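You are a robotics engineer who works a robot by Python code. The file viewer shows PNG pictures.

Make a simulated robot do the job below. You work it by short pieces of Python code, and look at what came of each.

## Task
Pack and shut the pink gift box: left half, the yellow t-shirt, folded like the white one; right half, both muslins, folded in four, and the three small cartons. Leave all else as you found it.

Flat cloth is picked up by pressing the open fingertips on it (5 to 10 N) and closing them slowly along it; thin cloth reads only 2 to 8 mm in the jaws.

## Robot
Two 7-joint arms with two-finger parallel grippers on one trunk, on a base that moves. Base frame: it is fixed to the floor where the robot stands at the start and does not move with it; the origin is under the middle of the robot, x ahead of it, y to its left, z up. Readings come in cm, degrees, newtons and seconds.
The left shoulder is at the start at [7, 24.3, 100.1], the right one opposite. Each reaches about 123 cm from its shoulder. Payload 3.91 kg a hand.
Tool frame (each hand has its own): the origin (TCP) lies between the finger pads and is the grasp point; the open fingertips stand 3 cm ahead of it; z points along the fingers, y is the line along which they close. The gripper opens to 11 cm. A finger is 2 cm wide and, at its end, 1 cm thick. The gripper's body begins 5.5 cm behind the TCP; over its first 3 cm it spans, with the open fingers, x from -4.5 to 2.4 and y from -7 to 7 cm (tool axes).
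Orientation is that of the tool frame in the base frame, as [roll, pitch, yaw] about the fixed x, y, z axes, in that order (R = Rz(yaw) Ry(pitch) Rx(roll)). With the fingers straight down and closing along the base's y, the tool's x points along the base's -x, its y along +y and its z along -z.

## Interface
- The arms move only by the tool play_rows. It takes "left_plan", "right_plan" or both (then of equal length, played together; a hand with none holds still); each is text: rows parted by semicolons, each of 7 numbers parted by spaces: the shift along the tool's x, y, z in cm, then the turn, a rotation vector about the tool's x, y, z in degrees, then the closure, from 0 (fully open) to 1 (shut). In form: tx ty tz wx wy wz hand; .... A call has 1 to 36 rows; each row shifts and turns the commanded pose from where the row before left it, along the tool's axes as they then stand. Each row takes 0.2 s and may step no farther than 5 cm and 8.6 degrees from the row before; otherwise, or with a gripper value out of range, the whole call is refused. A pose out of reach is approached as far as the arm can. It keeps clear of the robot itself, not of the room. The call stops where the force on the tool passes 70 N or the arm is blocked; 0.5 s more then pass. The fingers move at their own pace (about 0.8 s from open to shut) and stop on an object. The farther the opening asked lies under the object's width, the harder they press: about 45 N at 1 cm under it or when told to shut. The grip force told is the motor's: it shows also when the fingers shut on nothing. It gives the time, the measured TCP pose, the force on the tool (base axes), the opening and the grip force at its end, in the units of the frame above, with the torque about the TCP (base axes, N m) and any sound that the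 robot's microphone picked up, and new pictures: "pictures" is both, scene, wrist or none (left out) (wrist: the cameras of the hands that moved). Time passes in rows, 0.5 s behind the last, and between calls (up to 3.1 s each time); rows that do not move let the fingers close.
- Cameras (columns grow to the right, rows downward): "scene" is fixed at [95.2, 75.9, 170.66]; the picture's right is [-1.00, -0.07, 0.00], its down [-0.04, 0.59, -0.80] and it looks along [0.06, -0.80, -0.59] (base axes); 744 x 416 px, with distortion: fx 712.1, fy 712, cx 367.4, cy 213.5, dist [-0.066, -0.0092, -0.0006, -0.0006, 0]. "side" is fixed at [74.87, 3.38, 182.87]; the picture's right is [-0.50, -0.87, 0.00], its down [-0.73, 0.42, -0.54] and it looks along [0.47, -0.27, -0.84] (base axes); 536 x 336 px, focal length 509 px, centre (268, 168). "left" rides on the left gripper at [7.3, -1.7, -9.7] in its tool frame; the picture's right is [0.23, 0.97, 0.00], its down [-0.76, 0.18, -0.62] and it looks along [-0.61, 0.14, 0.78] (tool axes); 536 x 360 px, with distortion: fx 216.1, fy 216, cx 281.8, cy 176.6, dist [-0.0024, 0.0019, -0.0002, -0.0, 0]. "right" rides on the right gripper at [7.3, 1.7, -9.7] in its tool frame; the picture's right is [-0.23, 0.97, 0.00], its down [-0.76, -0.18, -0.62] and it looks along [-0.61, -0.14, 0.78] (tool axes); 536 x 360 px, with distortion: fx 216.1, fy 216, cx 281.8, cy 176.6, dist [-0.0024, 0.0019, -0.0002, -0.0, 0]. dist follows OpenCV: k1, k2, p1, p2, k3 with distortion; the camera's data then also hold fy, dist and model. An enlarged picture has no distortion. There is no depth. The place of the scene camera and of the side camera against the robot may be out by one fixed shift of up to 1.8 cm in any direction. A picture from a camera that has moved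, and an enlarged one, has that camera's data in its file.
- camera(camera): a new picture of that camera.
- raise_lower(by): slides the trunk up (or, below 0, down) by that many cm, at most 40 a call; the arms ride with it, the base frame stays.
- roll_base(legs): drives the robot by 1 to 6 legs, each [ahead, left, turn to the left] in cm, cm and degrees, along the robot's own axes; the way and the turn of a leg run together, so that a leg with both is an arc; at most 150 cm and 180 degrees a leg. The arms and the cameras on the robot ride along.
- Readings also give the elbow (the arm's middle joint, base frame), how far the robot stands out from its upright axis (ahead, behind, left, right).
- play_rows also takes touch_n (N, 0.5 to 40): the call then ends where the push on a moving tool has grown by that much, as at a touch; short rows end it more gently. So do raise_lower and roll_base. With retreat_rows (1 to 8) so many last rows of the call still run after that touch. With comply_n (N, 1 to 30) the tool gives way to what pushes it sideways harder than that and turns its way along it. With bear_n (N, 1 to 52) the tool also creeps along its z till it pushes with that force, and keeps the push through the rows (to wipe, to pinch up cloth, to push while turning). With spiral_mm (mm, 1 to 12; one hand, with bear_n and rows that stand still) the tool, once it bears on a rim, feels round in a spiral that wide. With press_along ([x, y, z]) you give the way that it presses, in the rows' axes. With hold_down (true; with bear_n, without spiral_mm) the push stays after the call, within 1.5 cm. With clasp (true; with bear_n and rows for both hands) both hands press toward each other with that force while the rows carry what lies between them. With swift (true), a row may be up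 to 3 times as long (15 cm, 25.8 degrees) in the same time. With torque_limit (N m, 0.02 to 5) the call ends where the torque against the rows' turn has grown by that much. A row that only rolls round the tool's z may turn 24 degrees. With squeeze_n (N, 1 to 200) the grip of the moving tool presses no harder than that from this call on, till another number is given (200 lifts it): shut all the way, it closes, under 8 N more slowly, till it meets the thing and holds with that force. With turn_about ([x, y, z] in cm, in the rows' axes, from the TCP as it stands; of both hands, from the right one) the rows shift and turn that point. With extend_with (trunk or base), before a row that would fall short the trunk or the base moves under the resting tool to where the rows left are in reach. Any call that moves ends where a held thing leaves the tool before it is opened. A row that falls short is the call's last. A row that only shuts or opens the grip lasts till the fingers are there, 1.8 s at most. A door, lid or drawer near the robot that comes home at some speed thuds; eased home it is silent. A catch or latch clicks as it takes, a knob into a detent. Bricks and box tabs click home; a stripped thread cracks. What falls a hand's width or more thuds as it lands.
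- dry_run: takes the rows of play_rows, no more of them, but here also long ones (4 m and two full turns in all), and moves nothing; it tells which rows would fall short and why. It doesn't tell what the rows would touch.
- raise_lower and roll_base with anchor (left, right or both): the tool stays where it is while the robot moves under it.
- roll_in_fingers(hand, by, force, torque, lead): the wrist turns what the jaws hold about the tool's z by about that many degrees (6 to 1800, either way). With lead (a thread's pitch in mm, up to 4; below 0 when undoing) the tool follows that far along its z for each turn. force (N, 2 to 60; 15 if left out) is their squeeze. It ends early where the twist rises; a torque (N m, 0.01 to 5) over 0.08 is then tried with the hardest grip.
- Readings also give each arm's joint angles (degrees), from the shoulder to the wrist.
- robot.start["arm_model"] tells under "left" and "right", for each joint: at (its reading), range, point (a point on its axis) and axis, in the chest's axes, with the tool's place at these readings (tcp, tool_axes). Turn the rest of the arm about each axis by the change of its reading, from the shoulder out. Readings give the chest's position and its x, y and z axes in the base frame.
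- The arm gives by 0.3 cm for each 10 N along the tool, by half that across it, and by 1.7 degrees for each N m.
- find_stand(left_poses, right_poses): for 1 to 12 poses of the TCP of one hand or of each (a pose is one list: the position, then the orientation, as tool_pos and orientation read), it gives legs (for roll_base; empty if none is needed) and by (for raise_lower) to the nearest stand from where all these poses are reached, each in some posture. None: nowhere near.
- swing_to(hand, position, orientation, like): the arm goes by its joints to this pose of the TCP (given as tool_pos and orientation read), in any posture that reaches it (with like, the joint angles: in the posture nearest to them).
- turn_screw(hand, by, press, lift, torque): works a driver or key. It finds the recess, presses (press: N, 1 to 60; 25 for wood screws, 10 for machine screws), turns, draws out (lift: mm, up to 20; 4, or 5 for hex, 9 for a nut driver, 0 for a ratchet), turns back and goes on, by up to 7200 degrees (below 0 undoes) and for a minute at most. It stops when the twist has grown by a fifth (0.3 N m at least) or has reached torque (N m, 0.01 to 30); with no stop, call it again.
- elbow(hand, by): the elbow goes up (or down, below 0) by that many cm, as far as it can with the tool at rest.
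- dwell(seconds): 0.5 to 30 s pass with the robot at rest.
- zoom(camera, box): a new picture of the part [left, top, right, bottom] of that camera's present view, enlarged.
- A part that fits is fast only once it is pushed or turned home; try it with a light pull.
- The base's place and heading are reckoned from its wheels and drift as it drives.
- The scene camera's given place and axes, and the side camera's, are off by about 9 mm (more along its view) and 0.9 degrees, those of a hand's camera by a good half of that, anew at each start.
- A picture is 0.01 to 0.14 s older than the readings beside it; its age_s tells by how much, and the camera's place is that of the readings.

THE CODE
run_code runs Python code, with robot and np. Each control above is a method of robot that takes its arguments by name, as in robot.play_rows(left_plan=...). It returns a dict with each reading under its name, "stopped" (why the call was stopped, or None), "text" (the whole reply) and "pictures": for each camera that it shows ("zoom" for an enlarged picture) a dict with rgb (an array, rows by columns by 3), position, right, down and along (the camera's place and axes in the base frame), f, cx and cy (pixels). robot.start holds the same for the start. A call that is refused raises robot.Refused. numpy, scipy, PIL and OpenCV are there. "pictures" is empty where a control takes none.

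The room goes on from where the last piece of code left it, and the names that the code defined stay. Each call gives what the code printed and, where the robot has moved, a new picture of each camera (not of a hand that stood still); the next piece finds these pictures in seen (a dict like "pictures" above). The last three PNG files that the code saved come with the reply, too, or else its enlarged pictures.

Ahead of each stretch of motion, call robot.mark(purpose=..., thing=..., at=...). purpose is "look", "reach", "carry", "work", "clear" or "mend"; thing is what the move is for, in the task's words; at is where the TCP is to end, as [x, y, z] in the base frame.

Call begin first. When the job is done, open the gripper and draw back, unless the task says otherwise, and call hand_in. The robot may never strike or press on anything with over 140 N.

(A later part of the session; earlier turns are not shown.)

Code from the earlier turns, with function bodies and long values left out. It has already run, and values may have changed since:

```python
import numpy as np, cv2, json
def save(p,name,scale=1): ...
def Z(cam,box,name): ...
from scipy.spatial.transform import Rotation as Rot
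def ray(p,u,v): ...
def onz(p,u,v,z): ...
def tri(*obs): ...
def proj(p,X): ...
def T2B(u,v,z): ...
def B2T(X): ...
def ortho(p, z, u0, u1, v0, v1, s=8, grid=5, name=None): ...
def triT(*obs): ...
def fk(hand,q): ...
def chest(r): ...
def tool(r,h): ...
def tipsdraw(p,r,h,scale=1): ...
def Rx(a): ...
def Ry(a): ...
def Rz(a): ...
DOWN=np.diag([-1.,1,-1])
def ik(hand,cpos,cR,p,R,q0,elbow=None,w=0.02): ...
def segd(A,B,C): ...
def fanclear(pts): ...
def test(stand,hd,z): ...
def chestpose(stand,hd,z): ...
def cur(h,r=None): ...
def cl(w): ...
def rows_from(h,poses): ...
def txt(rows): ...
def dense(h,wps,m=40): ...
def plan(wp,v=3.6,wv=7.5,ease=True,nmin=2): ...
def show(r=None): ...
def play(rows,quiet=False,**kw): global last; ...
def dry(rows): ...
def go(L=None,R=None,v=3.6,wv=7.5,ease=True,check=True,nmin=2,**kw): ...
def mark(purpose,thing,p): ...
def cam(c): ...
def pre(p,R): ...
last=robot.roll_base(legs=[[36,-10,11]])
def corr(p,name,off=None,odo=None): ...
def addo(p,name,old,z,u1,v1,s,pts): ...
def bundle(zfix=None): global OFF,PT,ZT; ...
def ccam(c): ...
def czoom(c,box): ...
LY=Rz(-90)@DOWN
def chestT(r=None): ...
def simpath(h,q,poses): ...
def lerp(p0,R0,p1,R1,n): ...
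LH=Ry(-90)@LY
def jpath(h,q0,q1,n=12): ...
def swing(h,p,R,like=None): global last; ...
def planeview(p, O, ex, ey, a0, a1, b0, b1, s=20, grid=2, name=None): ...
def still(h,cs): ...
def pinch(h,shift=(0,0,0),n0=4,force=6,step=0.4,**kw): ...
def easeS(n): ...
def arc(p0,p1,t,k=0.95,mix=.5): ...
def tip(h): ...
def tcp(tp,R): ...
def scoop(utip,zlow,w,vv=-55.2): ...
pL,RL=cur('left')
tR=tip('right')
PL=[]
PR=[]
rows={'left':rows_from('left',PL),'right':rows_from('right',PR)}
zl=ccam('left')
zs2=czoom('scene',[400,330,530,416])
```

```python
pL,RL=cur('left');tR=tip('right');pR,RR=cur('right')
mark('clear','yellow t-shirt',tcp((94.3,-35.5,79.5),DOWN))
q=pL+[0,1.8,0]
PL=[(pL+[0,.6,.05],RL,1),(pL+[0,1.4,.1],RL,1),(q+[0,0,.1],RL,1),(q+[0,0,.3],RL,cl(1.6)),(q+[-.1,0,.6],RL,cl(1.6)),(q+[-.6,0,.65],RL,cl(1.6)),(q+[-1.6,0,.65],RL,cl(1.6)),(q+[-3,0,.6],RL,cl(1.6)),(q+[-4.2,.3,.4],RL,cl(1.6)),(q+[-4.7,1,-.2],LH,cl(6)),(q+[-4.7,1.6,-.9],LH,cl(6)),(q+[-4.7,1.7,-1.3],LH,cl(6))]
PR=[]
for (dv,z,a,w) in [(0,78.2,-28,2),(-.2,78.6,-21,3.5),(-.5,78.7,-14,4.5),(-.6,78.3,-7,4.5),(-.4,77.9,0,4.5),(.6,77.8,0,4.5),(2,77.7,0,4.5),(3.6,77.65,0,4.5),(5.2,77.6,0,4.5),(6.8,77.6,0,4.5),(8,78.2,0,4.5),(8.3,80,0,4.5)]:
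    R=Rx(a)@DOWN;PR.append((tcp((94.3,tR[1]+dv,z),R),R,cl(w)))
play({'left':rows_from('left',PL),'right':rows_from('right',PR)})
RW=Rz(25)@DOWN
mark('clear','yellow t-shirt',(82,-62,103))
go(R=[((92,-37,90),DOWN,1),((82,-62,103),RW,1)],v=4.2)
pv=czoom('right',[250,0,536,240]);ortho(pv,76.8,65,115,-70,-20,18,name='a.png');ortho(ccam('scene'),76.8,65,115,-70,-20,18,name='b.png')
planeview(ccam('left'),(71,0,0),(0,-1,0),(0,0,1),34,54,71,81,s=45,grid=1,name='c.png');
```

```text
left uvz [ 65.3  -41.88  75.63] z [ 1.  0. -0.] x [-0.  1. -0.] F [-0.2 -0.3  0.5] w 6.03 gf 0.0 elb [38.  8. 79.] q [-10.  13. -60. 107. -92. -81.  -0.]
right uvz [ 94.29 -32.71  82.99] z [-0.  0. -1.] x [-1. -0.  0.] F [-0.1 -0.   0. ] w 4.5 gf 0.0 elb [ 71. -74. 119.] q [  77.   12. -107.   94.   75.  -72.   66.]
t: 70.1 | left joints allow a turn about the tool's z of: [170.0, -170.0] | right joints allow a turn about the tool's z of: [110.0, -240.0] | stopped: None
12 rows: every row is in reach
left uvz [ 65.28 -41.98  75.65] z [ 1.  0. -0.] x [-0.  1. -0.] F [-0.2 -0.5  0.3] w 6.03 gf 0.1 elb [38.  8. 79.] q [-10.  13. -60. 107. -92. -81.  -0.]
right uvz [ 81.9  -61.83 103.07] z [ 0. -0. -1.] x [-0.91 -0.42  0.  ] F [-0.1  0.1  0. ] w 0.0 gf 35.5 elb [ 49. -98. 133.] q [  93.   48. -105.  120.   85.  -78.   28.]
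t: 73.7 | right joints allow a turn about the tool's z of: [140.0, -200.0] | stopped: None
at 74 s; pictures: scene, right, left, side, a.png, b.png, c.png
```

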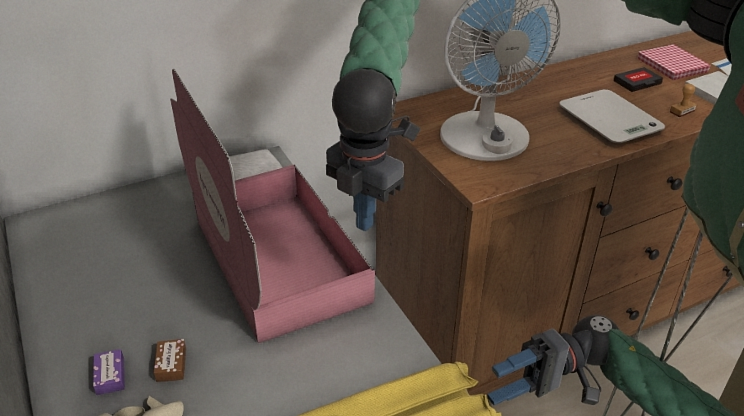

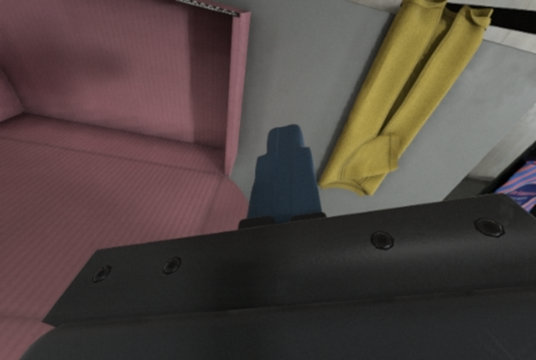

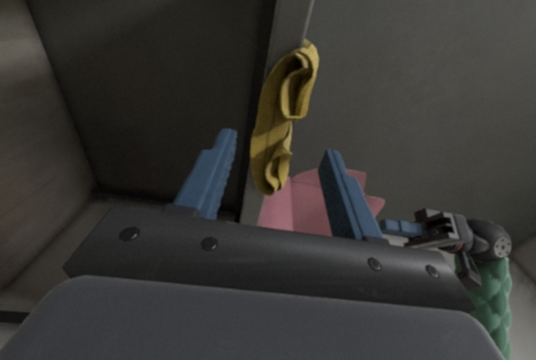

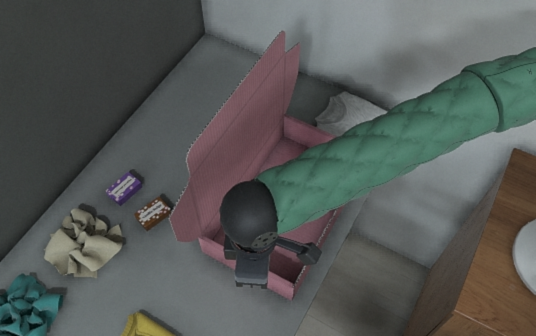

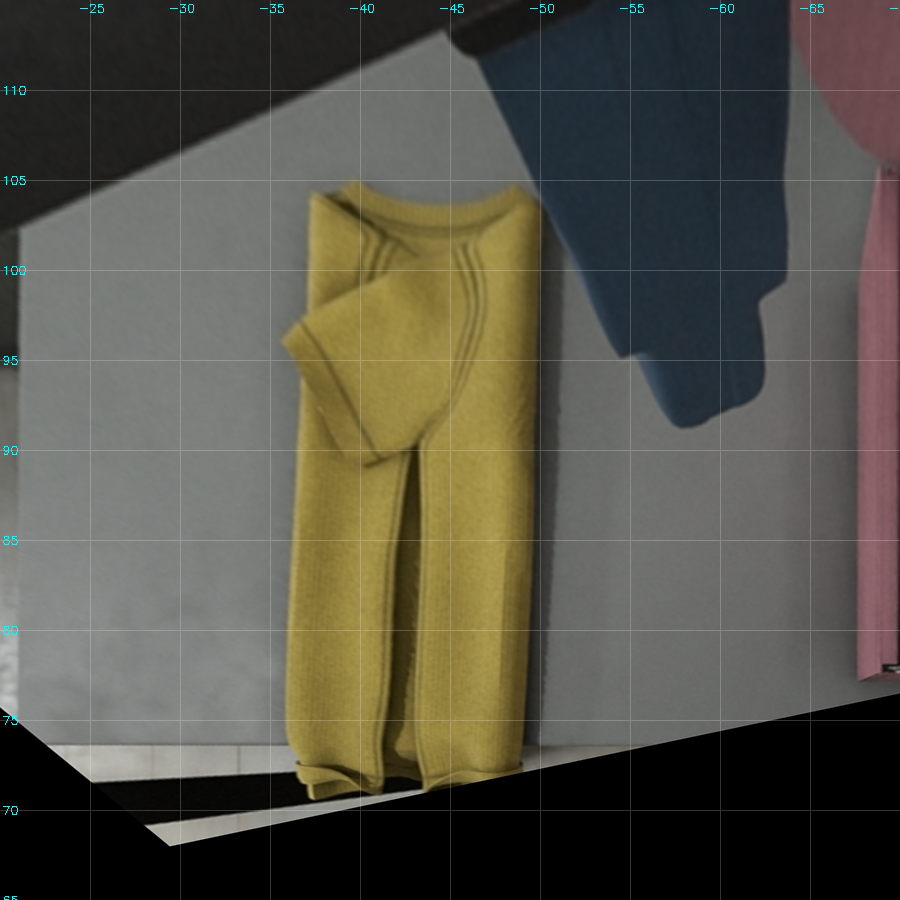

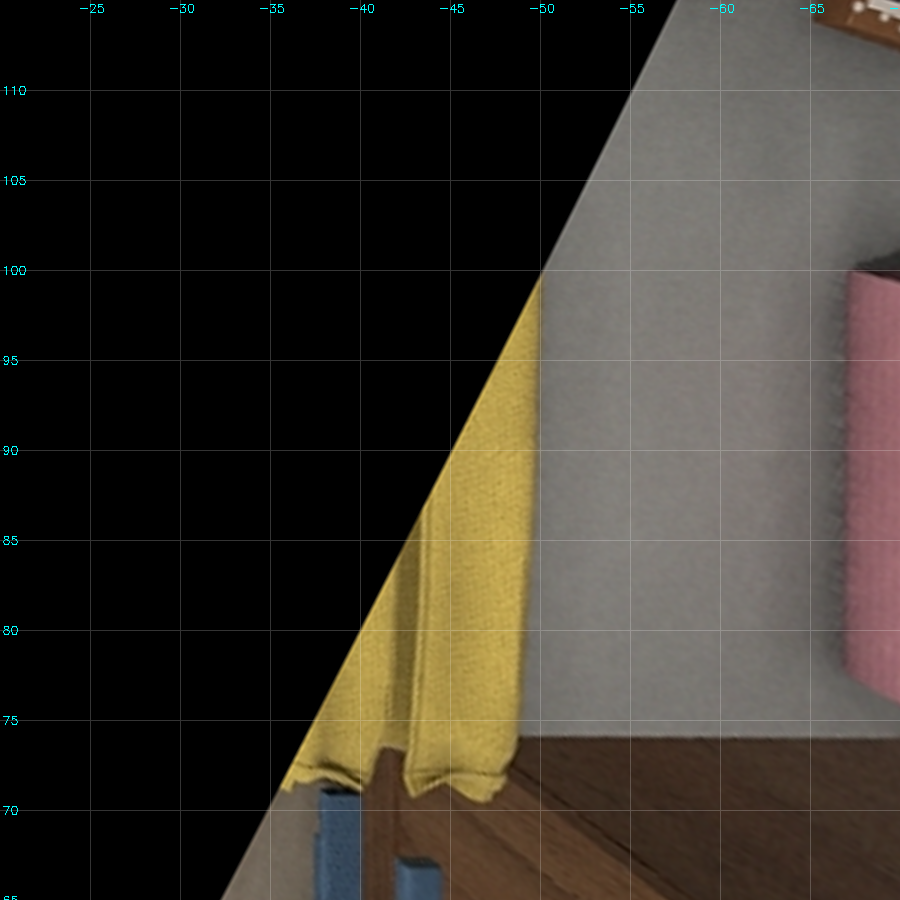

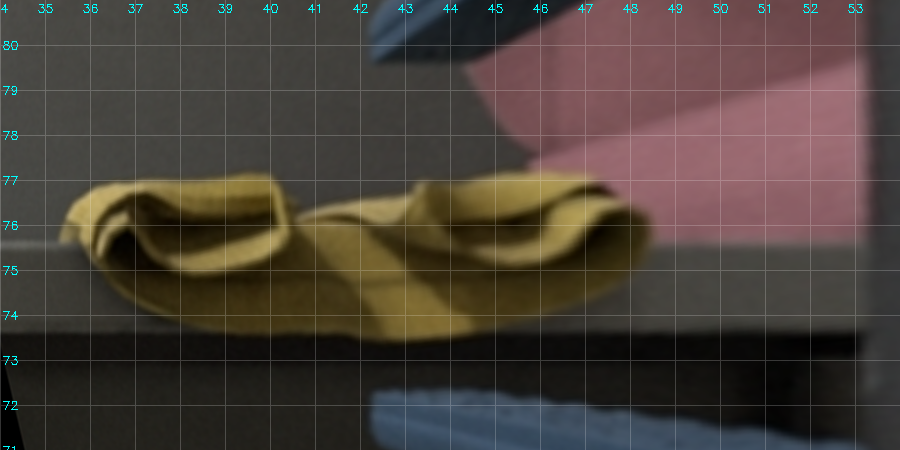

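```python
def boxd(X,lo,hi): return np.linalg.norm(np.maximum(np.maximum(np.array(lo)-X,X-np.array(hi)),0))
LIDUP=[True]
def clearance(pts):
    best=(1e9,'')
    for i,j,r0,r1 in((1,3,7,6.5),(3,5,6,4.5)):
        for t in np.linspace(0,1,14):
            X=pts[i]*(1-t)+pts[j]*t;r=r0*(1-t)+r1*t
            d={'fan':np.hypot(max(np.hypot(X[0]-30,X[2]-110)-16.5,0),max(X[1]+92,0)),'dresser':boxd(X,(-99,-200,0),(49,-79,86)),
               'black':boxd(X,(63,-12,0),(140,100,76)),'crates':boxd(X,(80,6,0),(140,100,85)),'bottles':boxd(X,(106,-2,0),(140,100,103)),'table':boxd(X,(73,-127,0),(140,-19,76)),'wall':min(137-X[0],X[1]+127),'box':boxd(X,(77,-106,0),(100,-68,83.5))}
            if LIDUP[0]: d['lid']=boxd(X,(99,-112,83),(100,-62,112.5))
            k=min(d,key=d.get)
            if d[k]-r<best[0]: best=(round(float(d[k]-r),1),k)
    return best
def simrows(h,rows,q=None,start=None,verbose=False):
    p,R=start or cur(h);q=np.array(last[h+'_joint angles'] if q is None else q,float);cp,cR=chestT();worst=(1e9,'');me=0
    for i,r in enumerate(rows):
        p=p+R@r[:3];R=R@Rot.from_rotvec(np.radians(r[3:6])).as_matrix()
        q,e,pts=ik(h,cp,cR,p,R,q);c=clearance(pts);worst=min(worst,c);me=max(me,e)
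        if verbose and (i%verbose==0 or i==len(rows)-1): print('  ',i,q.round(),round(e,2),pts[3].round(),c)
    print(h,'clear',worst,'err',round(me,2),'end q',q.round(),'elb',pts[3].round())
    return worst[0],me,q,(p,R)
_dry=dry
def dry(rows):
    ok=_dry(rows)
    for h,r in rows.items():
        c=simrows(h,r)[0]
        if c<2: print('TOO NEAR');ok=False
    return ok
PL=[]
for t in easeS(22):
    R=Ry(128*min(1,t*1.15))@LH;PL.append((tcp(arc((73.2,-43.4,76.3),(100.4,-44.2,78.6),t),R),R,1.0))
rows=rows_from('left',[((70.2,-43.4,76.3),LH,1)]+PL);simrows('left',rows,verbose=2);
```

```text
0 [ -6.  12. -57. 105. -88. -78.  -2.] 0.0 [41.  6. 79.] (12.8, 'black')
   2 [ -8.  11. -55. 110. -80. -77.  -9.] 0.0 [40.  5. 79.] (13.6, 'black')
   4 [ -8.   9. -51. 118. -63. -80. -22.] 0.0 [39.  3. 78.] (13.9, 'black')
   6 [ -5.   4. -45. 123. -47. -88. -35.] 0.0 [40. -1. 78.] (13.0, 'black')
   8 [  -0.   -1.  -37.  124.  -33. -100.  -46.] 0.0 [43. -8. 78.] (11.1, 'black')
   10 [   7.   -7.  -27.  121.  -22. -112.  -54.] 0.0 [ 48. -15.  79.] (8.9, 'black')
   12 [   9.  -23.  -10.  114.  -29. -115.  -72.] 1.15 [ 45. -28.  84.] (16.4, 'table')
   14 [  15.  -23.   -2.  104.  -23. -115.  -73.] 5.64 [ 50. -29.  85.] (12.9, 'table')
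   16 [  22.  -23.    6.   91.  -19. -115.  -73.] 9.46 [ 55. -31.  87.] (10.4, 'table')
   18 [  33.  -23.   18.   71.  -20. -115.  -74.] 12.47 [ 63. -33.  92.] (10.7, 'table')
   20 [  90.  -23.  147.   59. -127.  -87.  -89.] 4.97 [ 83. -39. 129.] (13.7, 'wall')
   22 [  89.  -23.  147.   58. -127.  -86.  -89.] 4.45 [ 82. -39. 128.] (13.2, 'table')
left clear (8.9, 'black') err 12.47 end q [  89.  -23.  147.   58. -127.  -86.  -89.] elb [ 82. -39. 128.]
at 74 s; pictures: none, as the robot has not moved
```

```python
def foldposes(pmax,pw,t0=0):
    P=[]
    for t in easeS(22):
        R=Ry(pmax*max(0,(t-t0)/(1-t0))**pw)@LH;P.append((tcp(arc((73.2,-43.4,76.3),(100.4,-44.2,78.6),t),R),R,1.0))
    return P
for pm in (90,120):
    _dry({'left':rows_from('left',[((70.2,-43.4,76.3),LH,1)]+foldposes(pm,1))})
cp,cR=chestT()
for eu in(50,56,62,68):
    q,e,pts=ik('left',cp,cR,np.array([70.2,-43.4,76.3]),LH,np.array(last['left_joint angles']),np.array([eu,5,80.+(eu-50)*.3]))
    print('start',q.round(),pts[3].round(),clearance(pts))
    for pm in(100,120):
        rows=rows_from('left',[((70.2,-43.4,76.3),LH,1)]+foldposes(pm,1));simrows('left',rows,q=q)
```

```text
23 rows: every row is in reach
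23 rows: every row is in reach
start [  3.  17. -68. 105. -81. -89.  -1.] [50.  7. 79.] (6.9, 'black')
left clear (-0.4, 'black') err 0.0 end q [  30.    9.  -29.   86.   31. -115.  -37.] elb [72. -8. 87.]
left clear (0.3, 'black') err 8.34 end q [  33.  -23.   19.   70.  -22. -115.  -75.] elb [ 63. -33.  92.]
start [ 10.  19. -77. 105. -75. -97.   1.] [56.  6. 81.] (1.6, 'black')
left clear (-0.6, 'black') err 0.0 end q [  30.    9.  -29.   86.   31. -115.  -37.] elb [72. -8. 87.]
left clear (-0.7, 'black') err 0.0 end q [  40.   15.  -41.   74.   61. -115.  -29.] elb [80. -6. 93.]
start [  18.   20.  -85.  105.  -70. -104.    3.] [62.  5. 83.] (0.2, 'black')
left clear (0.2, 'black') err 0.0 end q [  30.    9.  -29.   86.   31. -115.  -37.] elb [72. -8. 87.]
left clear (0.2, 'black') err 0.0 end q [  40.   15.  -41.   74.   61. -115.  -29.] elb [80. -6. 93.]
start [  25.   20.  -93.  105.  -64. -111.    6.] [67.  3. 85.] (0.7, 'black')
left clear (0.7, 'black') err 0.0 end q [  33.   14.  -36.   86.   39. -112.  -31.] elb [75. -5. 89.]
left clear (0.7, 'black') err 0.0 end q [  40.   15.  -41.   74.   61. -115.  -29.] elb [80. -6. 93.]
at 74 s; pictures: scene, side
```

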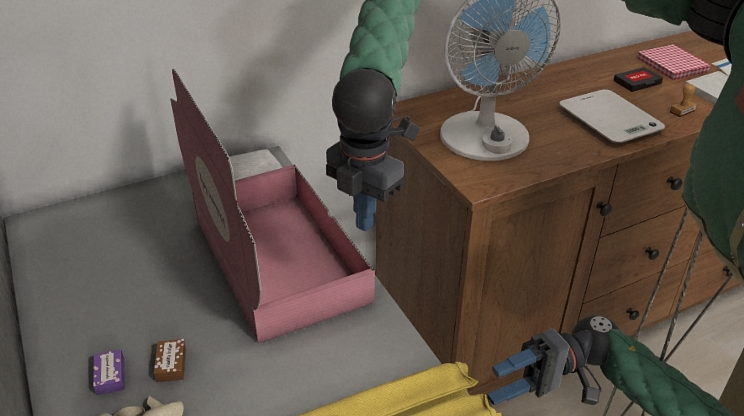

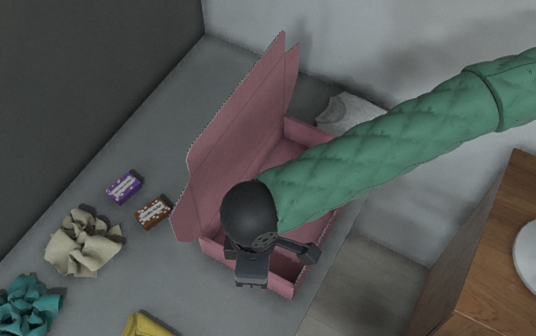

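```python
mark('reach','yellow t-shirt',cur('left')[0])
last=robot.raise_lower(by=10,anchor='both');show();print(chestT()[0])
for pm in (105,120,130):
    rows=rows_from('left',[((70.2,-43.4,76.3),LH,1)]+foldposes(pm,1));_dry({'left':rows});simrows('left',rows)
```

```text
left uvz [ 65.27 -41.97  75.64] z [ 1.  0. -0.] x [-0.  1. -0.] F [-0.2 -0.3  0.2] w 6.03 gf 0.1 elb [39.  6. 89.] q [ -9.  12. -60.  94. -93. -82.  11.]
right uvz [ 81.97 -61.86 103.07] z [ 0. -0. -1.] x [-0.91 -0.42  0.  ] F [ 0.3 -0.1  0.1] w 0.0 gf 34.7 elb [ 50. -97. 139.] q [  87.   46. -109.  117.   77.  -72.   29.]
t: 75.9 | stopped: None
[ 27.59577076 -24.514319   142.03      ]
23 rows: every row is in reach
left clear (9.5, 'black') err 0.0 end q [  24.   -5.  -11.   75.    9. -113.  -55.] elb [ 64. -17.  95.]
23 rows: every row is in reach
left clear (9.8, 'black') err 0.0 end q [  33.    5.  -26.   64.   38. -115.  -44.] elb [ 73. -12.  99.]
23 rows: every row is in reach
left clear (10.0, 'black') err 0.0 end q [  38.    7.  -34.   56.   55. -115.  -41.] elb [ 77. -11. 102.]
at 76 s; pictures: scene, side
```

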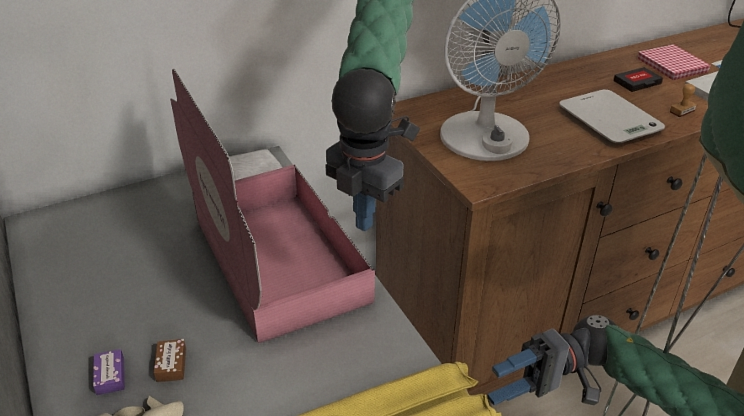

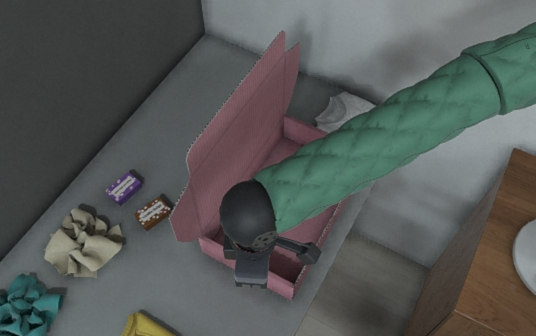

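```python
RL=LH
def scoop(utip,zlow,w,vv=-43.3):
    return (np.array([utip-3,vv,zlow+w/2]),LH,cl(w))
PL=[scoop(69.5,72.6,6,-42.6),scoop(71.3,72.6,6),scoop(72.7,72.6,6),scoop(73.2,72.7,6),scoop(73.2,73.3,5.2),scoop(73.15,73.8,4.6),scoop(72.7,74.2,4.1),scoop(72.3,74.7,3.6),scoop(72.4,75.3,3.0),scoop(72.8,75.7,2.4),scoop(73.05,76.0,1.7),scoop(73.1,76.1,.5)[:2]+(1.0,)]
PL+=[PL[-1]]*2
mark('reach','yellow t-shirt',PL[-1][0])
play({'left':rows_from('left',PL)})
save(czoom('scene',[400,330,530,416]),'a.png',1.2)
```

```text
left uvz [ 70.14 -43.22  76.36] z [1. 0. 0.] x [-0.  1. -0.] F [-0.3 -0.5  0.3] w 0.36 gf 43.5 elb [41.  5. 89.] q [ -6.  11. -58.  93. -91. -79.  10.]
right uvz [ 81.96 -61.87 103.12] z [ 0. -0. -1.] x [-0.91 -0.42  0.  ] F [0.4 0.  0.2] w 0.0 gf 35.0 elb [ 50. -97. 139.] q [  87.   46. -109.  117.   77.  -72.   29.]
t: 79.4 | left joints allow a turn about the tool's z of: [180.0, -160.0] | stopped: None
at 79 s; pictures: scene, left, side, a.png
```

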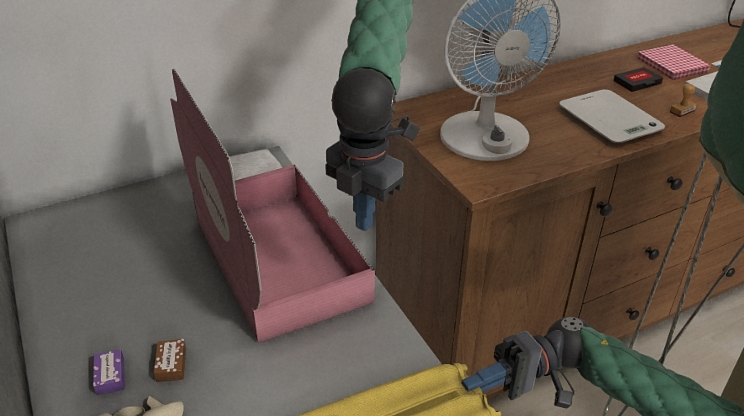

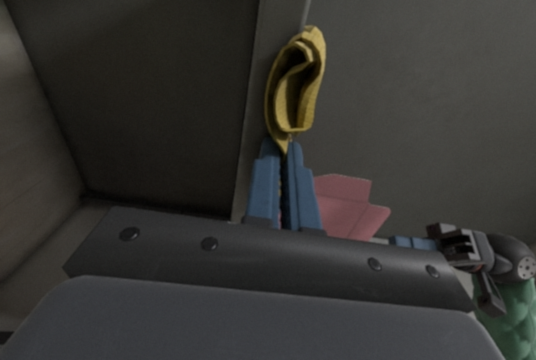

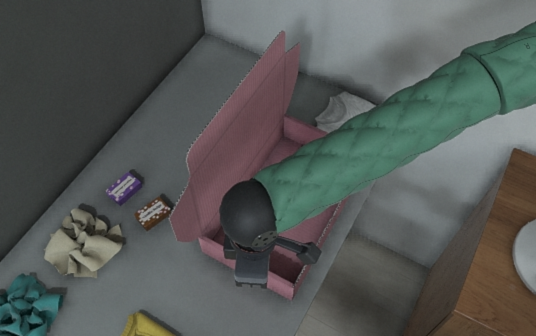

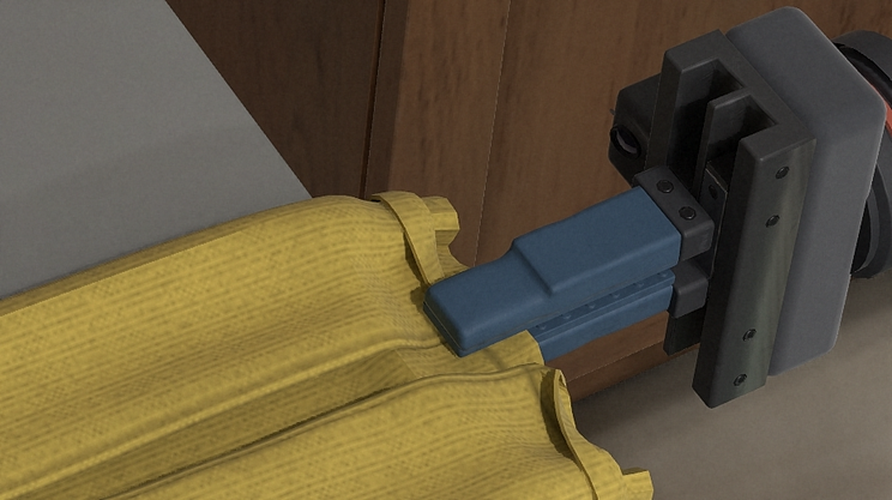

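```python
tL=tip('left');PL=[]
for t in easeS(24):
    R=Ry(126*t)@LH;PL.append((tcp(arc(tL,(100.0,-44.1,79.2),t,k=.97,mix=.35),R),R,1.0))
rows={'left':rows_from('left',PL)}
if dry(rows):
    mark('work','yellow t-shirt',PL[-1][0]);play(rows)
    pv=czoom('right',[280,20,500,220]);ortho(pv,78,75,115,-65,-25,20,name='a.png');save(ccam('left'),'b.png',2);save(pv,'c.png',1.6)
```

```text
24 rows: every row is in reach
left clear (10.2, 'black') err 0.0 end q [  36.    8.  -32.   61.   51. -115.  -40.] elb [ 76. -11. 100.]
left uvz [101.78 -44.15  81.69] z [-0.59 -0.   -0.81] x [ 0.  1. -0.] F [0.3 0.2 0. ] w 0.36 gf 43.9 elb [ 75. -10. 100.] q [  35.    8.  -32.   64.   51. -116.  -39.]
right uvz [ 81.94 -61.85 103.14] z [ 0. -0. -1.] x [-0.91 -0.42  0.  ] F [-0.1  0.3  0.1] w 0.0 gf 34.2 elb [ 50. -97. 139.] q [  87.   46. -109.  118.   77.  -72.   29.]
t: 85.0 | left joints allow a turn about the tool's z of: [140.0, -210.0] | stopped: None
at 85 s; pictures: scene, left, side, a.png, b.png, c.png
```

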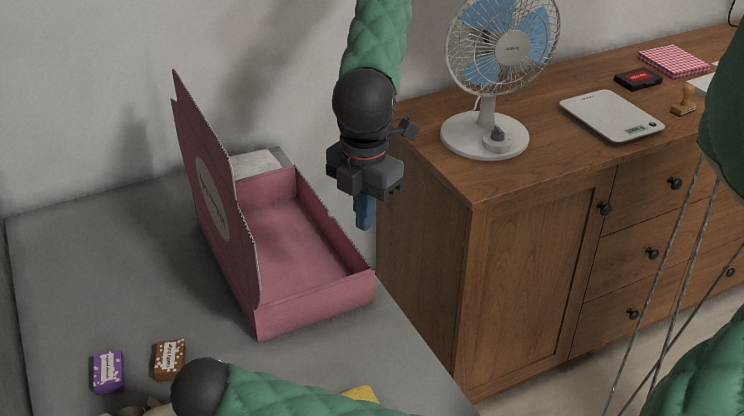

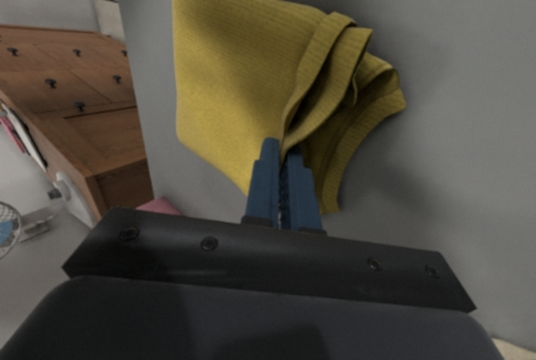

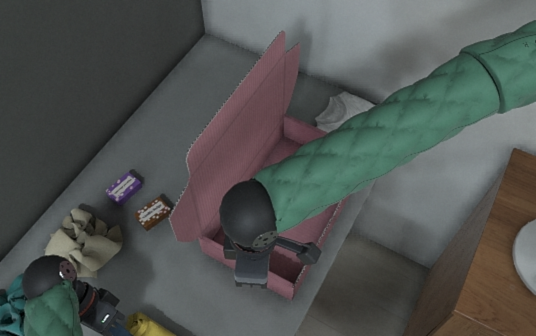

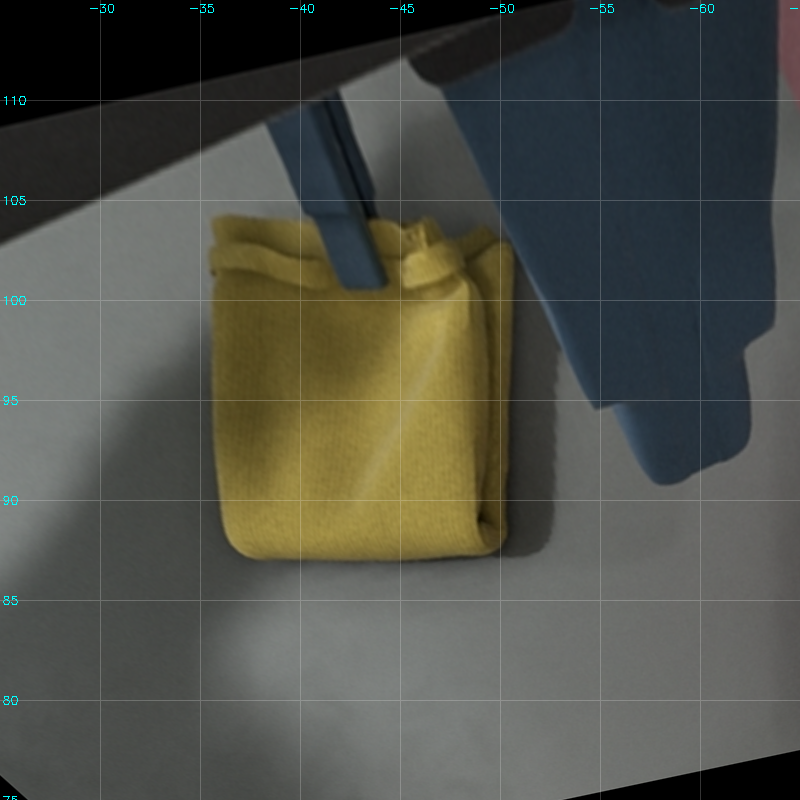

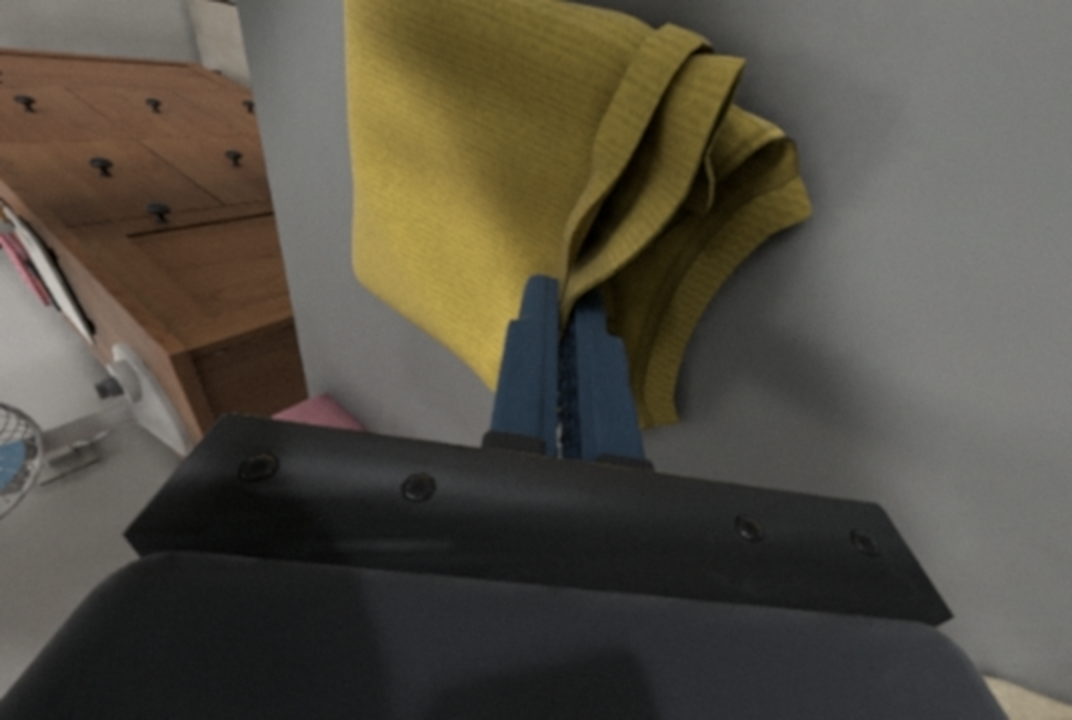

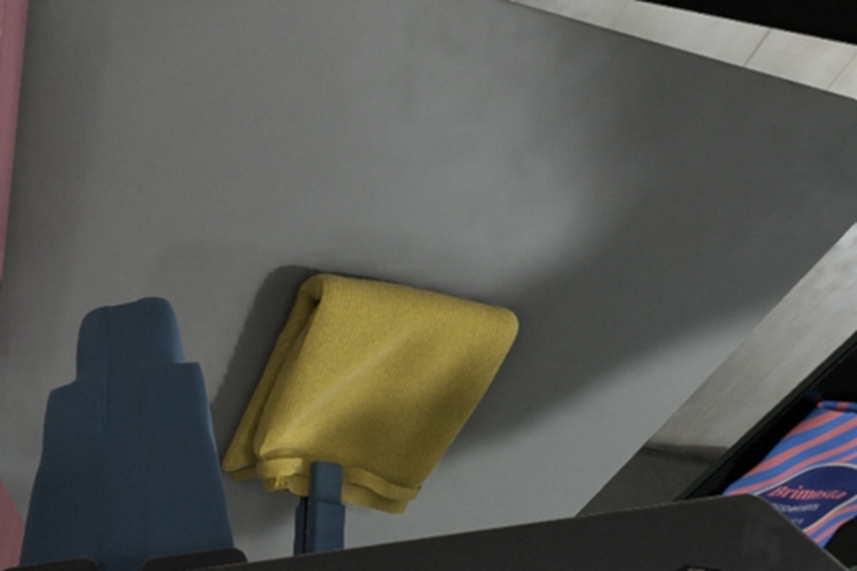

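```python
def rowsP(start,poses):
    p,R=start;out=[]
    for P,Q,c in poses:
        out.append(list(R.T@(np.array(P)-p))+list(np.degrees(Rot.from_matrix(R.T@Q).as_rotvec()))+[c]);p,R=np.array(P),Q
    return np.array(out)
def chain(start,wps):
    p,R=start;P=[]
    for w in wps:
        n=int(max(np.linalg.norm(np.array(w[0])-p)/3.5,np.degrees(Rot.from_matrix(R.T@w[1]).magnitude())/7,1))+1
        P+=[(a,b,1) for a,b in lerp(p,R,w[0],w[1],n)];p,R=np.array(w[0],float),w[1]
    return P
st=cur('left')
back=[((106,-44,82),Ry(126)@LH),((96,-36,95),Ry(85)@LH),((72,-38,90),Ry(40)@LH),((64,-43.5,77),LH),((70,-43.5,77),LH)]
c,e,qg,stg=simrows('left',rowsP(st,chain(st,back)),verbose=5)
for sg in(-1,1):
    RF=Rz(180)@LY
    w=[(tcp((82,-44,90),Ry(70)@LH),Ry(70)@LH),(tcp((86,-48,101),LY),LY),(tcp((86,-60,101),Rz(sg*90)@LY),Rz(sg*90)@LY),(tcp((87,-76,101),Ry(-10)@RF),Ry(-10)@RF),(tcp((95,-78,92),Ry(-30)@RF),Ry(-30)@RF),(tcp((82.3,-78,78),Ry(-18)@RF),Ry(-18)@RF)]
    simrows('left',rowsP(stg,chain(stg,w)),q=qg,start=stg,verbose=6)
```

```text
0 [  38.    8.  -32.   58.   51. -115.  -42.] 0.0 [ 77. -11. 101.] (16.7, 'table')
   5 [  29.   18.  -35.   94.   39. -112.  -31.] 0.0 [73.  1. 98.] (8.9, 'crates')
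   10 [  19.   25.  -46.  119.   12. -105.  -20.] 0.0 [67.  9. 96.] (10.1, 'crates')
   15 [  12.   26.  -69.  125.  -30. -103.   -8.] 0.0 [61. 11. 93.] (10.9, 'black')
   20 [  12.   19.  -86.  101.  -68. -103.    9.] 0.0 [58.  5. 91.] (9.2, 'black')
   23 [  15.   18.  -85.   94.  -71. -102.   13.] 0.0 [60.  4. 91.] (6.6, 'black')
left clear (6.6, 'black') err 0.0 end q [  15.   18.  -85.   94.  -71. -102.   13.] elb [60.  4. 91.]
   0 [  15.   19.  -83.   98.  -65. -100.   10.] 0.0 [60.  5. 92.] (7.5, 'black')
   6 [  17.   21.  -66.  116.  -22. -100.   -8.] 0.0 [63.  6. 93.] (10.3, 'black')
   12 [  29.   18.  -51.  115.   27. -115.  -11.] 0.0 [73. -0. 98.] (9.2, 'crates')
   18 [  46.   18.  -60.  107.   52. -111.  -27.] 0.0 [ 84.  -4. 107.] (15.1, 'lid')
   24 [  54.   15.  -68.  102.   57. -105.  -64.] 0.0 [ 87.  -8. 112.] (12.9, 'lid')
   30 [  61.   10.  -76.   94.   60. -101. -103.] 0.0 [ 89. -15. 117.] (12.1, 'lid')
   36 [  68.    3.  -84.   85.   61.  -95. -143.] 0.0 [ 89. -22. 122.] (12.3, 'lid')
   42 [  71.   -3.  -94.   74.   53.  -86. -169.] 0.0 [ 88. -28. 125.] (10.8, 'lid')
   48 [  63.   -8. -100.   66.   45.  -79. -165.] 0.0 [ 83. -30. 118.] (14.0, 'lid')
   50 [  60.   -9. -100.   64.   46.  -77. -165.] 0.0 [ 81. -31. 115.] (11.0, 'box')
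left clear (7.5, 'black') err 0.0 end q [  60.   -9. -100.   64.   46.  -77. -165.] elb [ 81. -31. 115.]
   0 [  15.   19.  -83.   98.  -65. -100.   10.] 0.0 [60.  5. 92.] (7.5, 'black')
   6 [  17.   21.  -66.  116.  -22. -100.   -8.] 0.0 [63.  6. 93.] (10.3, 'black')
   12 [  29.   18.  -51.  115.   27. -115.  -11.] 0.0 [73. -0. 98.] (9.2, 'crates')
   18 [  42.   16.  -55.  107.   47. -115.   25.] 0.0 [ 81.  -6. 104.] (15.1, 'lid')
   24 [  43.   10.  -56.  102.   45. -115.   66.] 0.0 [ 81. -11. 104.] (12.9, 'lid')
   30 [  42.    2.  -53.   95.   36. -115.  103.] 0.0 [ 78. -18. 103.] (12.3, 'lid')
   36 [  40.   -8.  -48.   86.   20. -114.  136.] 0.0 [ 72. -26. 103.] (13.6, 'lid')
   42 [  40.  -14.  -50.   74.    3. -103.  160.] 0.0 [ 70. -31. 104.] (11.7, 'lid')
   48 [ 34. -14. -55.  66.  -1. -92. 165.] 0.0 [ 66. -30. 100.] (14.2, 'box')
   50 [ 31. -15. -56.  64.  -0. -90. 166.] 0.0 [ 63. -30.  99.] (11.0, 'box')
left clear (7.5, 'black') err 0.0 end q [ 31. -15. -56.  64.  -0. -90. 166.] elb [ 63. -30.  99.]
at 85 s; pictures: none, as the robot has not moved
```

```python
pL,RL=cur('left')
mark('clear','yellow t-shirt',pL+[5.5,0,2])
PL=[(pL+d,RL,cl(2.2)) for d in np.array([[0,0,.2],[.2,0,.4],[.8,0,.4],[1.8,0,.2],[3,0,0],[4.4,0,.1],[5.4,0,1.0],[5.6,0,2.6]])]
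play({'left':rows_from('left',PL)},quiet=True)
pR,RR=cur('right')
mark('reach','yellow t-shirt',(92,-43.5,85))
go(L=[((101,-38,94),Ry(100)@LH,cl(6)),((76,-33,93),Ry(50)@LH,cl(6)),((62,-41,80),Ry(8)@LH,cl(6)),((62,-43.5,77),LH,cl(6))],
   R=[(pR,RR,1),(pR+[1,1,-2],Rz(15)@DOWN,cl(8)),((90,-47,90),DOWN,cl(8)),((91.5,-43.5,85),DOWN,cl(8))],v=4.2,wv=8)
ortho(ccam('right'),78,75,115,-65,-25,20,name='a.png');save(czoom('left',[215,70,345,190]),'b.png',1.5)
```

```text
19 rows: every row is in reach
left clear (7.5, 'black') err 0.0 end q [  20.   15. -100.   94.  -66. -115.   15.] elb [63.  0. 92.]
right clear (10.4, 'fan') err 0.0 end q [  72.   21. -109.   94.   70.  -67.   60.] elb [ 66. -81. 125.]
left uvz [ 61.94 -43.52  77.07] z [ 1.    0.   -0.01] x [-0.    1.   -0.01] F [-0.2 -0.2  0.6] w 5.97 gf 0.0 elb [50.  5. 89.] q [   5.   15.  -80.   95.  -81. -100.   10.]
right uvz [ 91.41 -43.48  84.94] z [-0.01  0.   -1.  ] x [-1.   -0.    0.01] F [0. 0. 0.] w 8.04 gf 0.0 elb [ 65. -81. 125.] q [  72.   21. -109.   95.   70.  -67.   60.]
t: 92.0 | left joints allow a turn about the tool's z of: [180.0, -160.0] | right joints allow a turn about the tool's z of: [120.0, -230.0] | stopped: None
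at 92 s; pictures: scene, right, left, side, a.png, b.png
```

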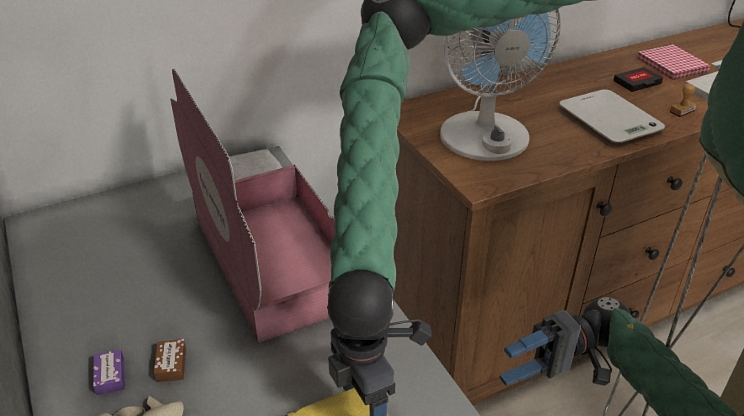

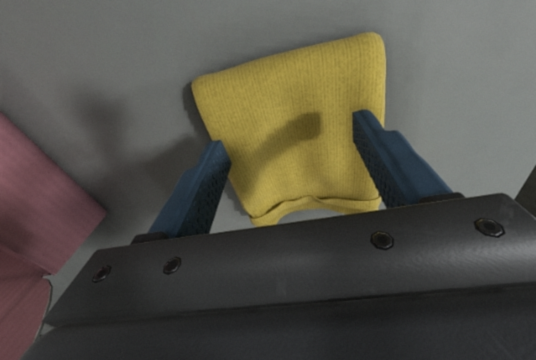

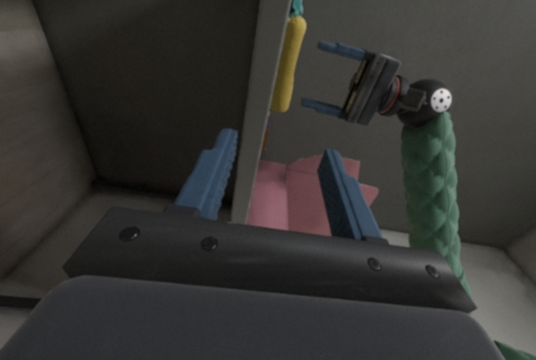

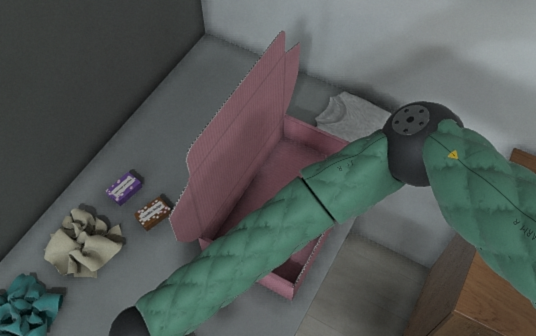

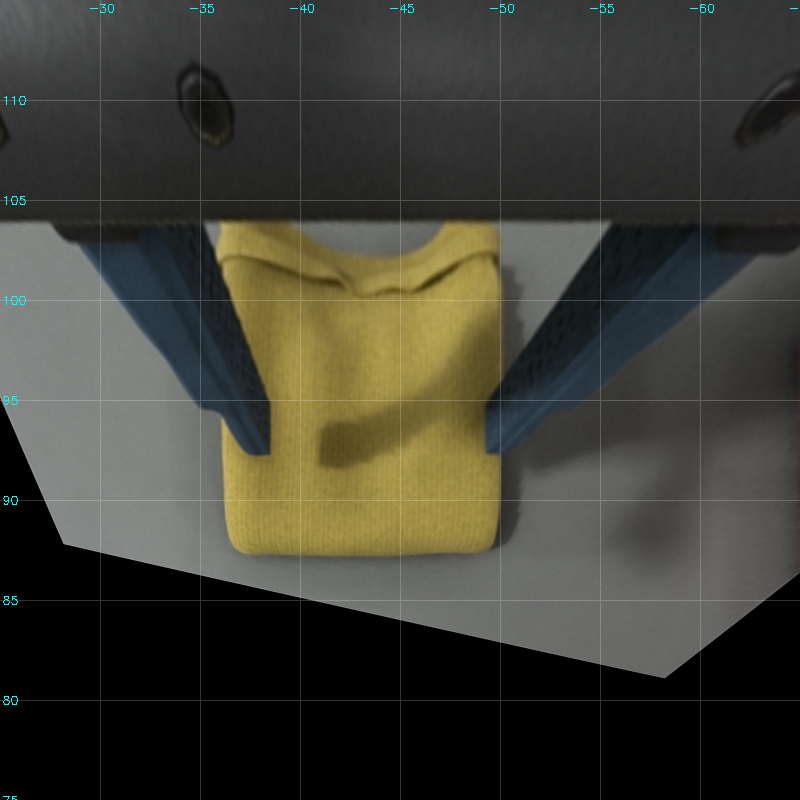

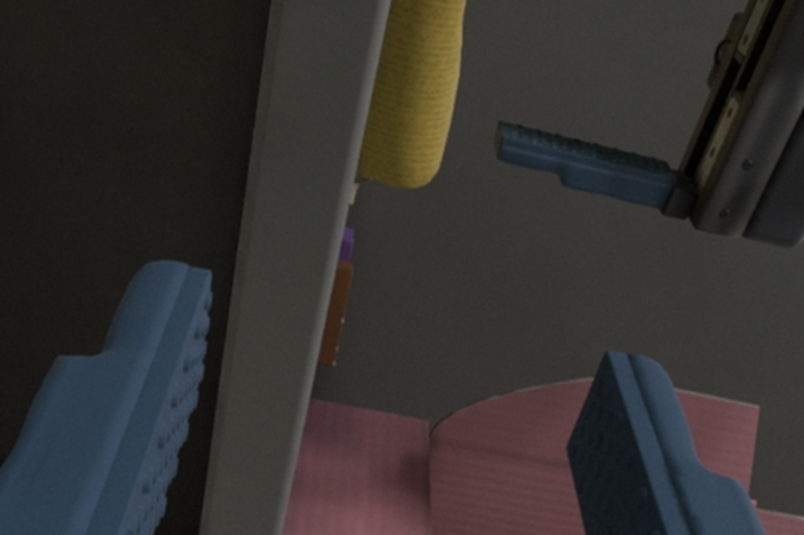

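```python
mark('work','yellow t-shirt',(75,-43.2,80.3))
go(R=[((91.7,-43.2,79.6),DOWN)],v=0.5,ease=False,touch_n=2)
p,_=cur('right')
go(R=[(p+[-16.7,0,0],DOWN)],v=1.5,bear_n=3)
ortho(ccam('right'),77.5,60,100,-65,-25,20,name='a.png');save(czoom('left',[200,60,360,200]),'b.png',1.5)
```

```text
11 rows: every row is in reach
right clear (11.9, 'lid') err 0.0 end q [  68.   19. -110.   89.   68.  -64.   58.] elb [ 65. -79. 122.]
left uvz [ 61.96 -43.53  77.06] z [ 1.    0.   -0.01] x [-0.    1.   -0.01] F [-0.3 -0.1  0.8] w 5.97 gf 0.1 elb [50.  5. 89.] q [   5.   15.  -80.   95.  -81. -100.   10.]
right uvz [ 91.72 -43.26  80.5 ] z [-0. -0. -1.] x [-1. -0.  0.] F [-0.3  0.2  2. ] w 8.04 gf 0.0 elb [ 65. -80. 122.] q [  69.   19. -110.   90.   68.  -65.   59.]
t: 94.7 | right joints allow a turn about the tool's z of: [120.0, -230.0] | stopped in row 11 (right hand): the force on the tool changed by as much as was asked; the commanded pose now lies on the row's line, as far along as the tool got | stopped: stopped in row 11 (right hand): the force on the tool changed by as much as was asked; the commanded pose now lies on the row's line, as far along as the tool got
14 rows: every row is in reach
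right clear (9.5, 'fan') err 0.0 end q [  66.   28. -114.  110.   56.  -67.   73.] elb [ 59. -85. 121.]
left uvz [ 61.92 -43.55  77.07] z [ 1.    0.   -0.01] x [-0.    1.   -0.01] F [-0.3 -0.1  0.7] w 5.97 gf 0.0 elb [50.  5. 89.] q [   5.   15.  -80.   95.  -81. -100.   10.]
right uvz [ 74.96 -43.28  80.31] z [ 0.01 -0.   -1.  ] x [-1.    0.   -0.01] F [ 1.2 -0.   3.1] w 8.04 gf 0.0 elb [ 58. -86. 120.] q [  65.   29. -112.  111.   54.  -69.   74.]
t: 97.9 | right joints allow a turn about the tool's z of: [170.0, -260.0] | stopped: None
at 98 s; pictures: scene, right, side, a.png, b.png
```

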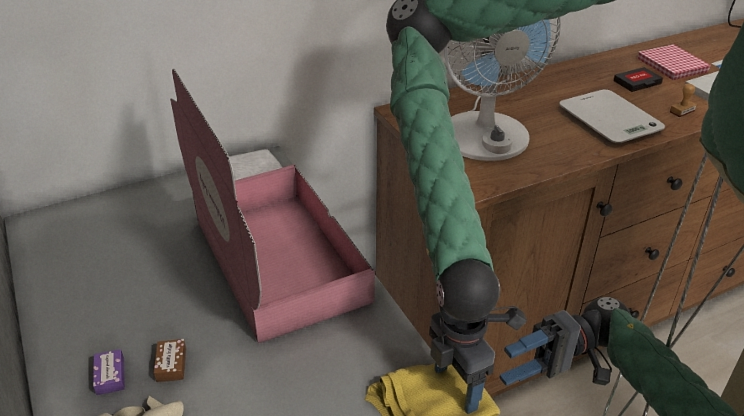

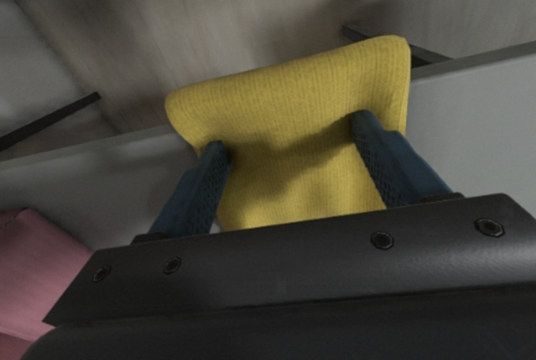

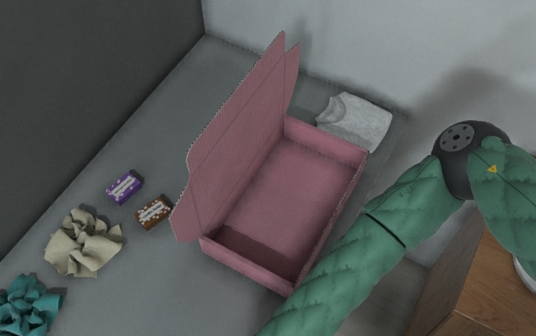

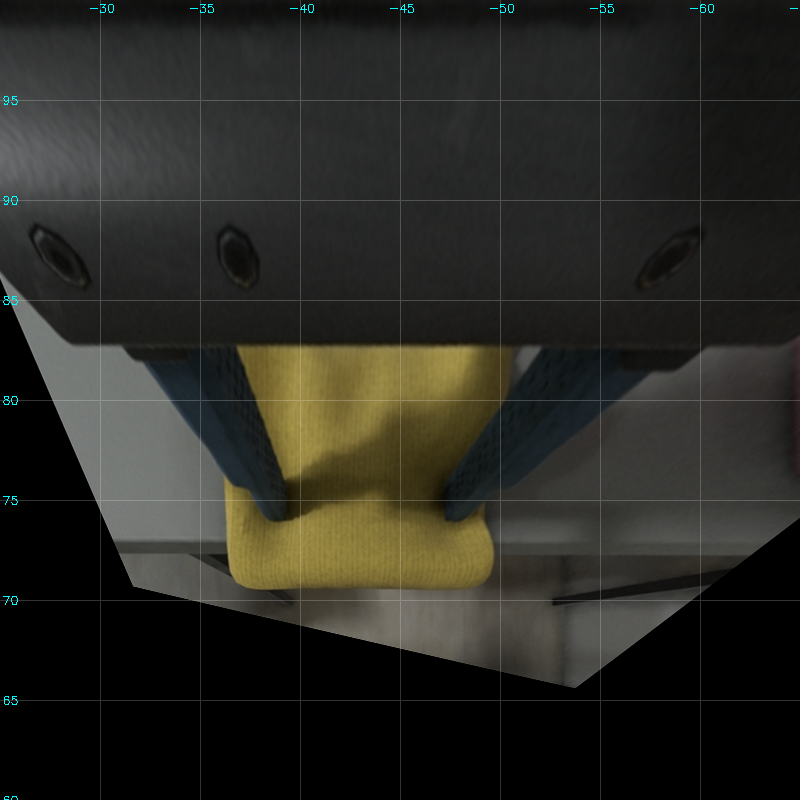

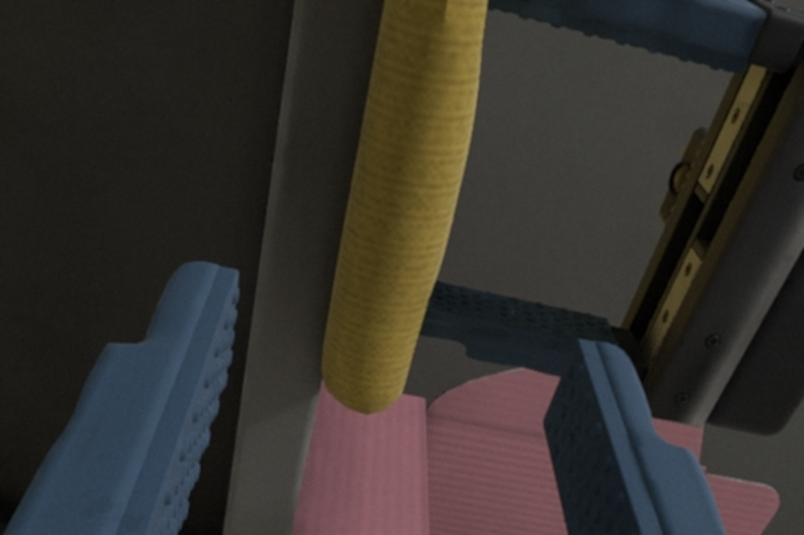

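```python
pR,RR=cur('right')
mark('reach','yellow t-shirt',(70.2,-43,76.7))
go(L=[((63,-43.2,77),LH,cl(6.5)),((68,-43,76.9),LH,cl(6.5)),((70.2,-43,76.7),LH,cl(6.5))],R=[(pR+[0,0,6],DOWN),((69,-54,97),DOWN),((62,-62,104),Rz(-10)@DOWN)],v=4)
play(still('left',[1.0]))
save(czoom('scene',[350,330,530,416]),'a.png',1.2)
```

```text
11 rows: every row is in reach
left clear (7.8, 'black') err 0.0 end q [  9.  17. -77.  93. -76. -95.  11.] elb [55.  5. 90.]
right clear (3.9, 'fan') err 0.0 end q [  81.   62. -109.  139.   66.  -76.   70.] elb [  35. -102.  137.]
left uvz [ 70.21 -43.    76.73] z [1. 0. 0.] x [-0.  1.  0.] F [-0.1 -0.3  0.3] w 6.45 gf 0.0 elb [54.  5. 90.] q [  8.  18. -77.  94. -77. -95.  12.]
right uvz [ 61.88 -62.03 103.82] z [ 0. -0. -1.] x [-0.98  0.18 -0.  ] F [-0.2  0.2 -0.1] w 8.04 gf 0.2 elb [  35. -102.  136.] q [  81.   62. -109.  140.   65.  -76.   72.]
t: 101.0 | left joints allow a turn about the tool's z of: [190.0, -160.0] | right joints allow a turn about the tool's z of: [100.0, -250.0] | stopped: None
left uvz [ 70.16 -43.03  76.71] z [ 1.  0. -0.] x [-0.  1. -0.] F [-0.1 -0.4  1. ] w 0.6 gf 45.2 elb [54.  5. 90.] q [  8.  17. -77.  94. -77. -95.  12.]
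right uvz [ 61.89 -62.02 103.82] z [ 0. -0. -1.] x [-0.98  0.18 -0.  ] F [-0.1  0.1 -0.1] w 8.04 gf 0.0 elb [  35. -102.  136.] q [  81.   62. -109.  140.   65.  -76.   72.]
t: 102.0 | left joints allow a turn about the tool's z of: [190.0, -160.0] | stopped: None
at 102 s; pictures: scene, right, left, side, a.png
```

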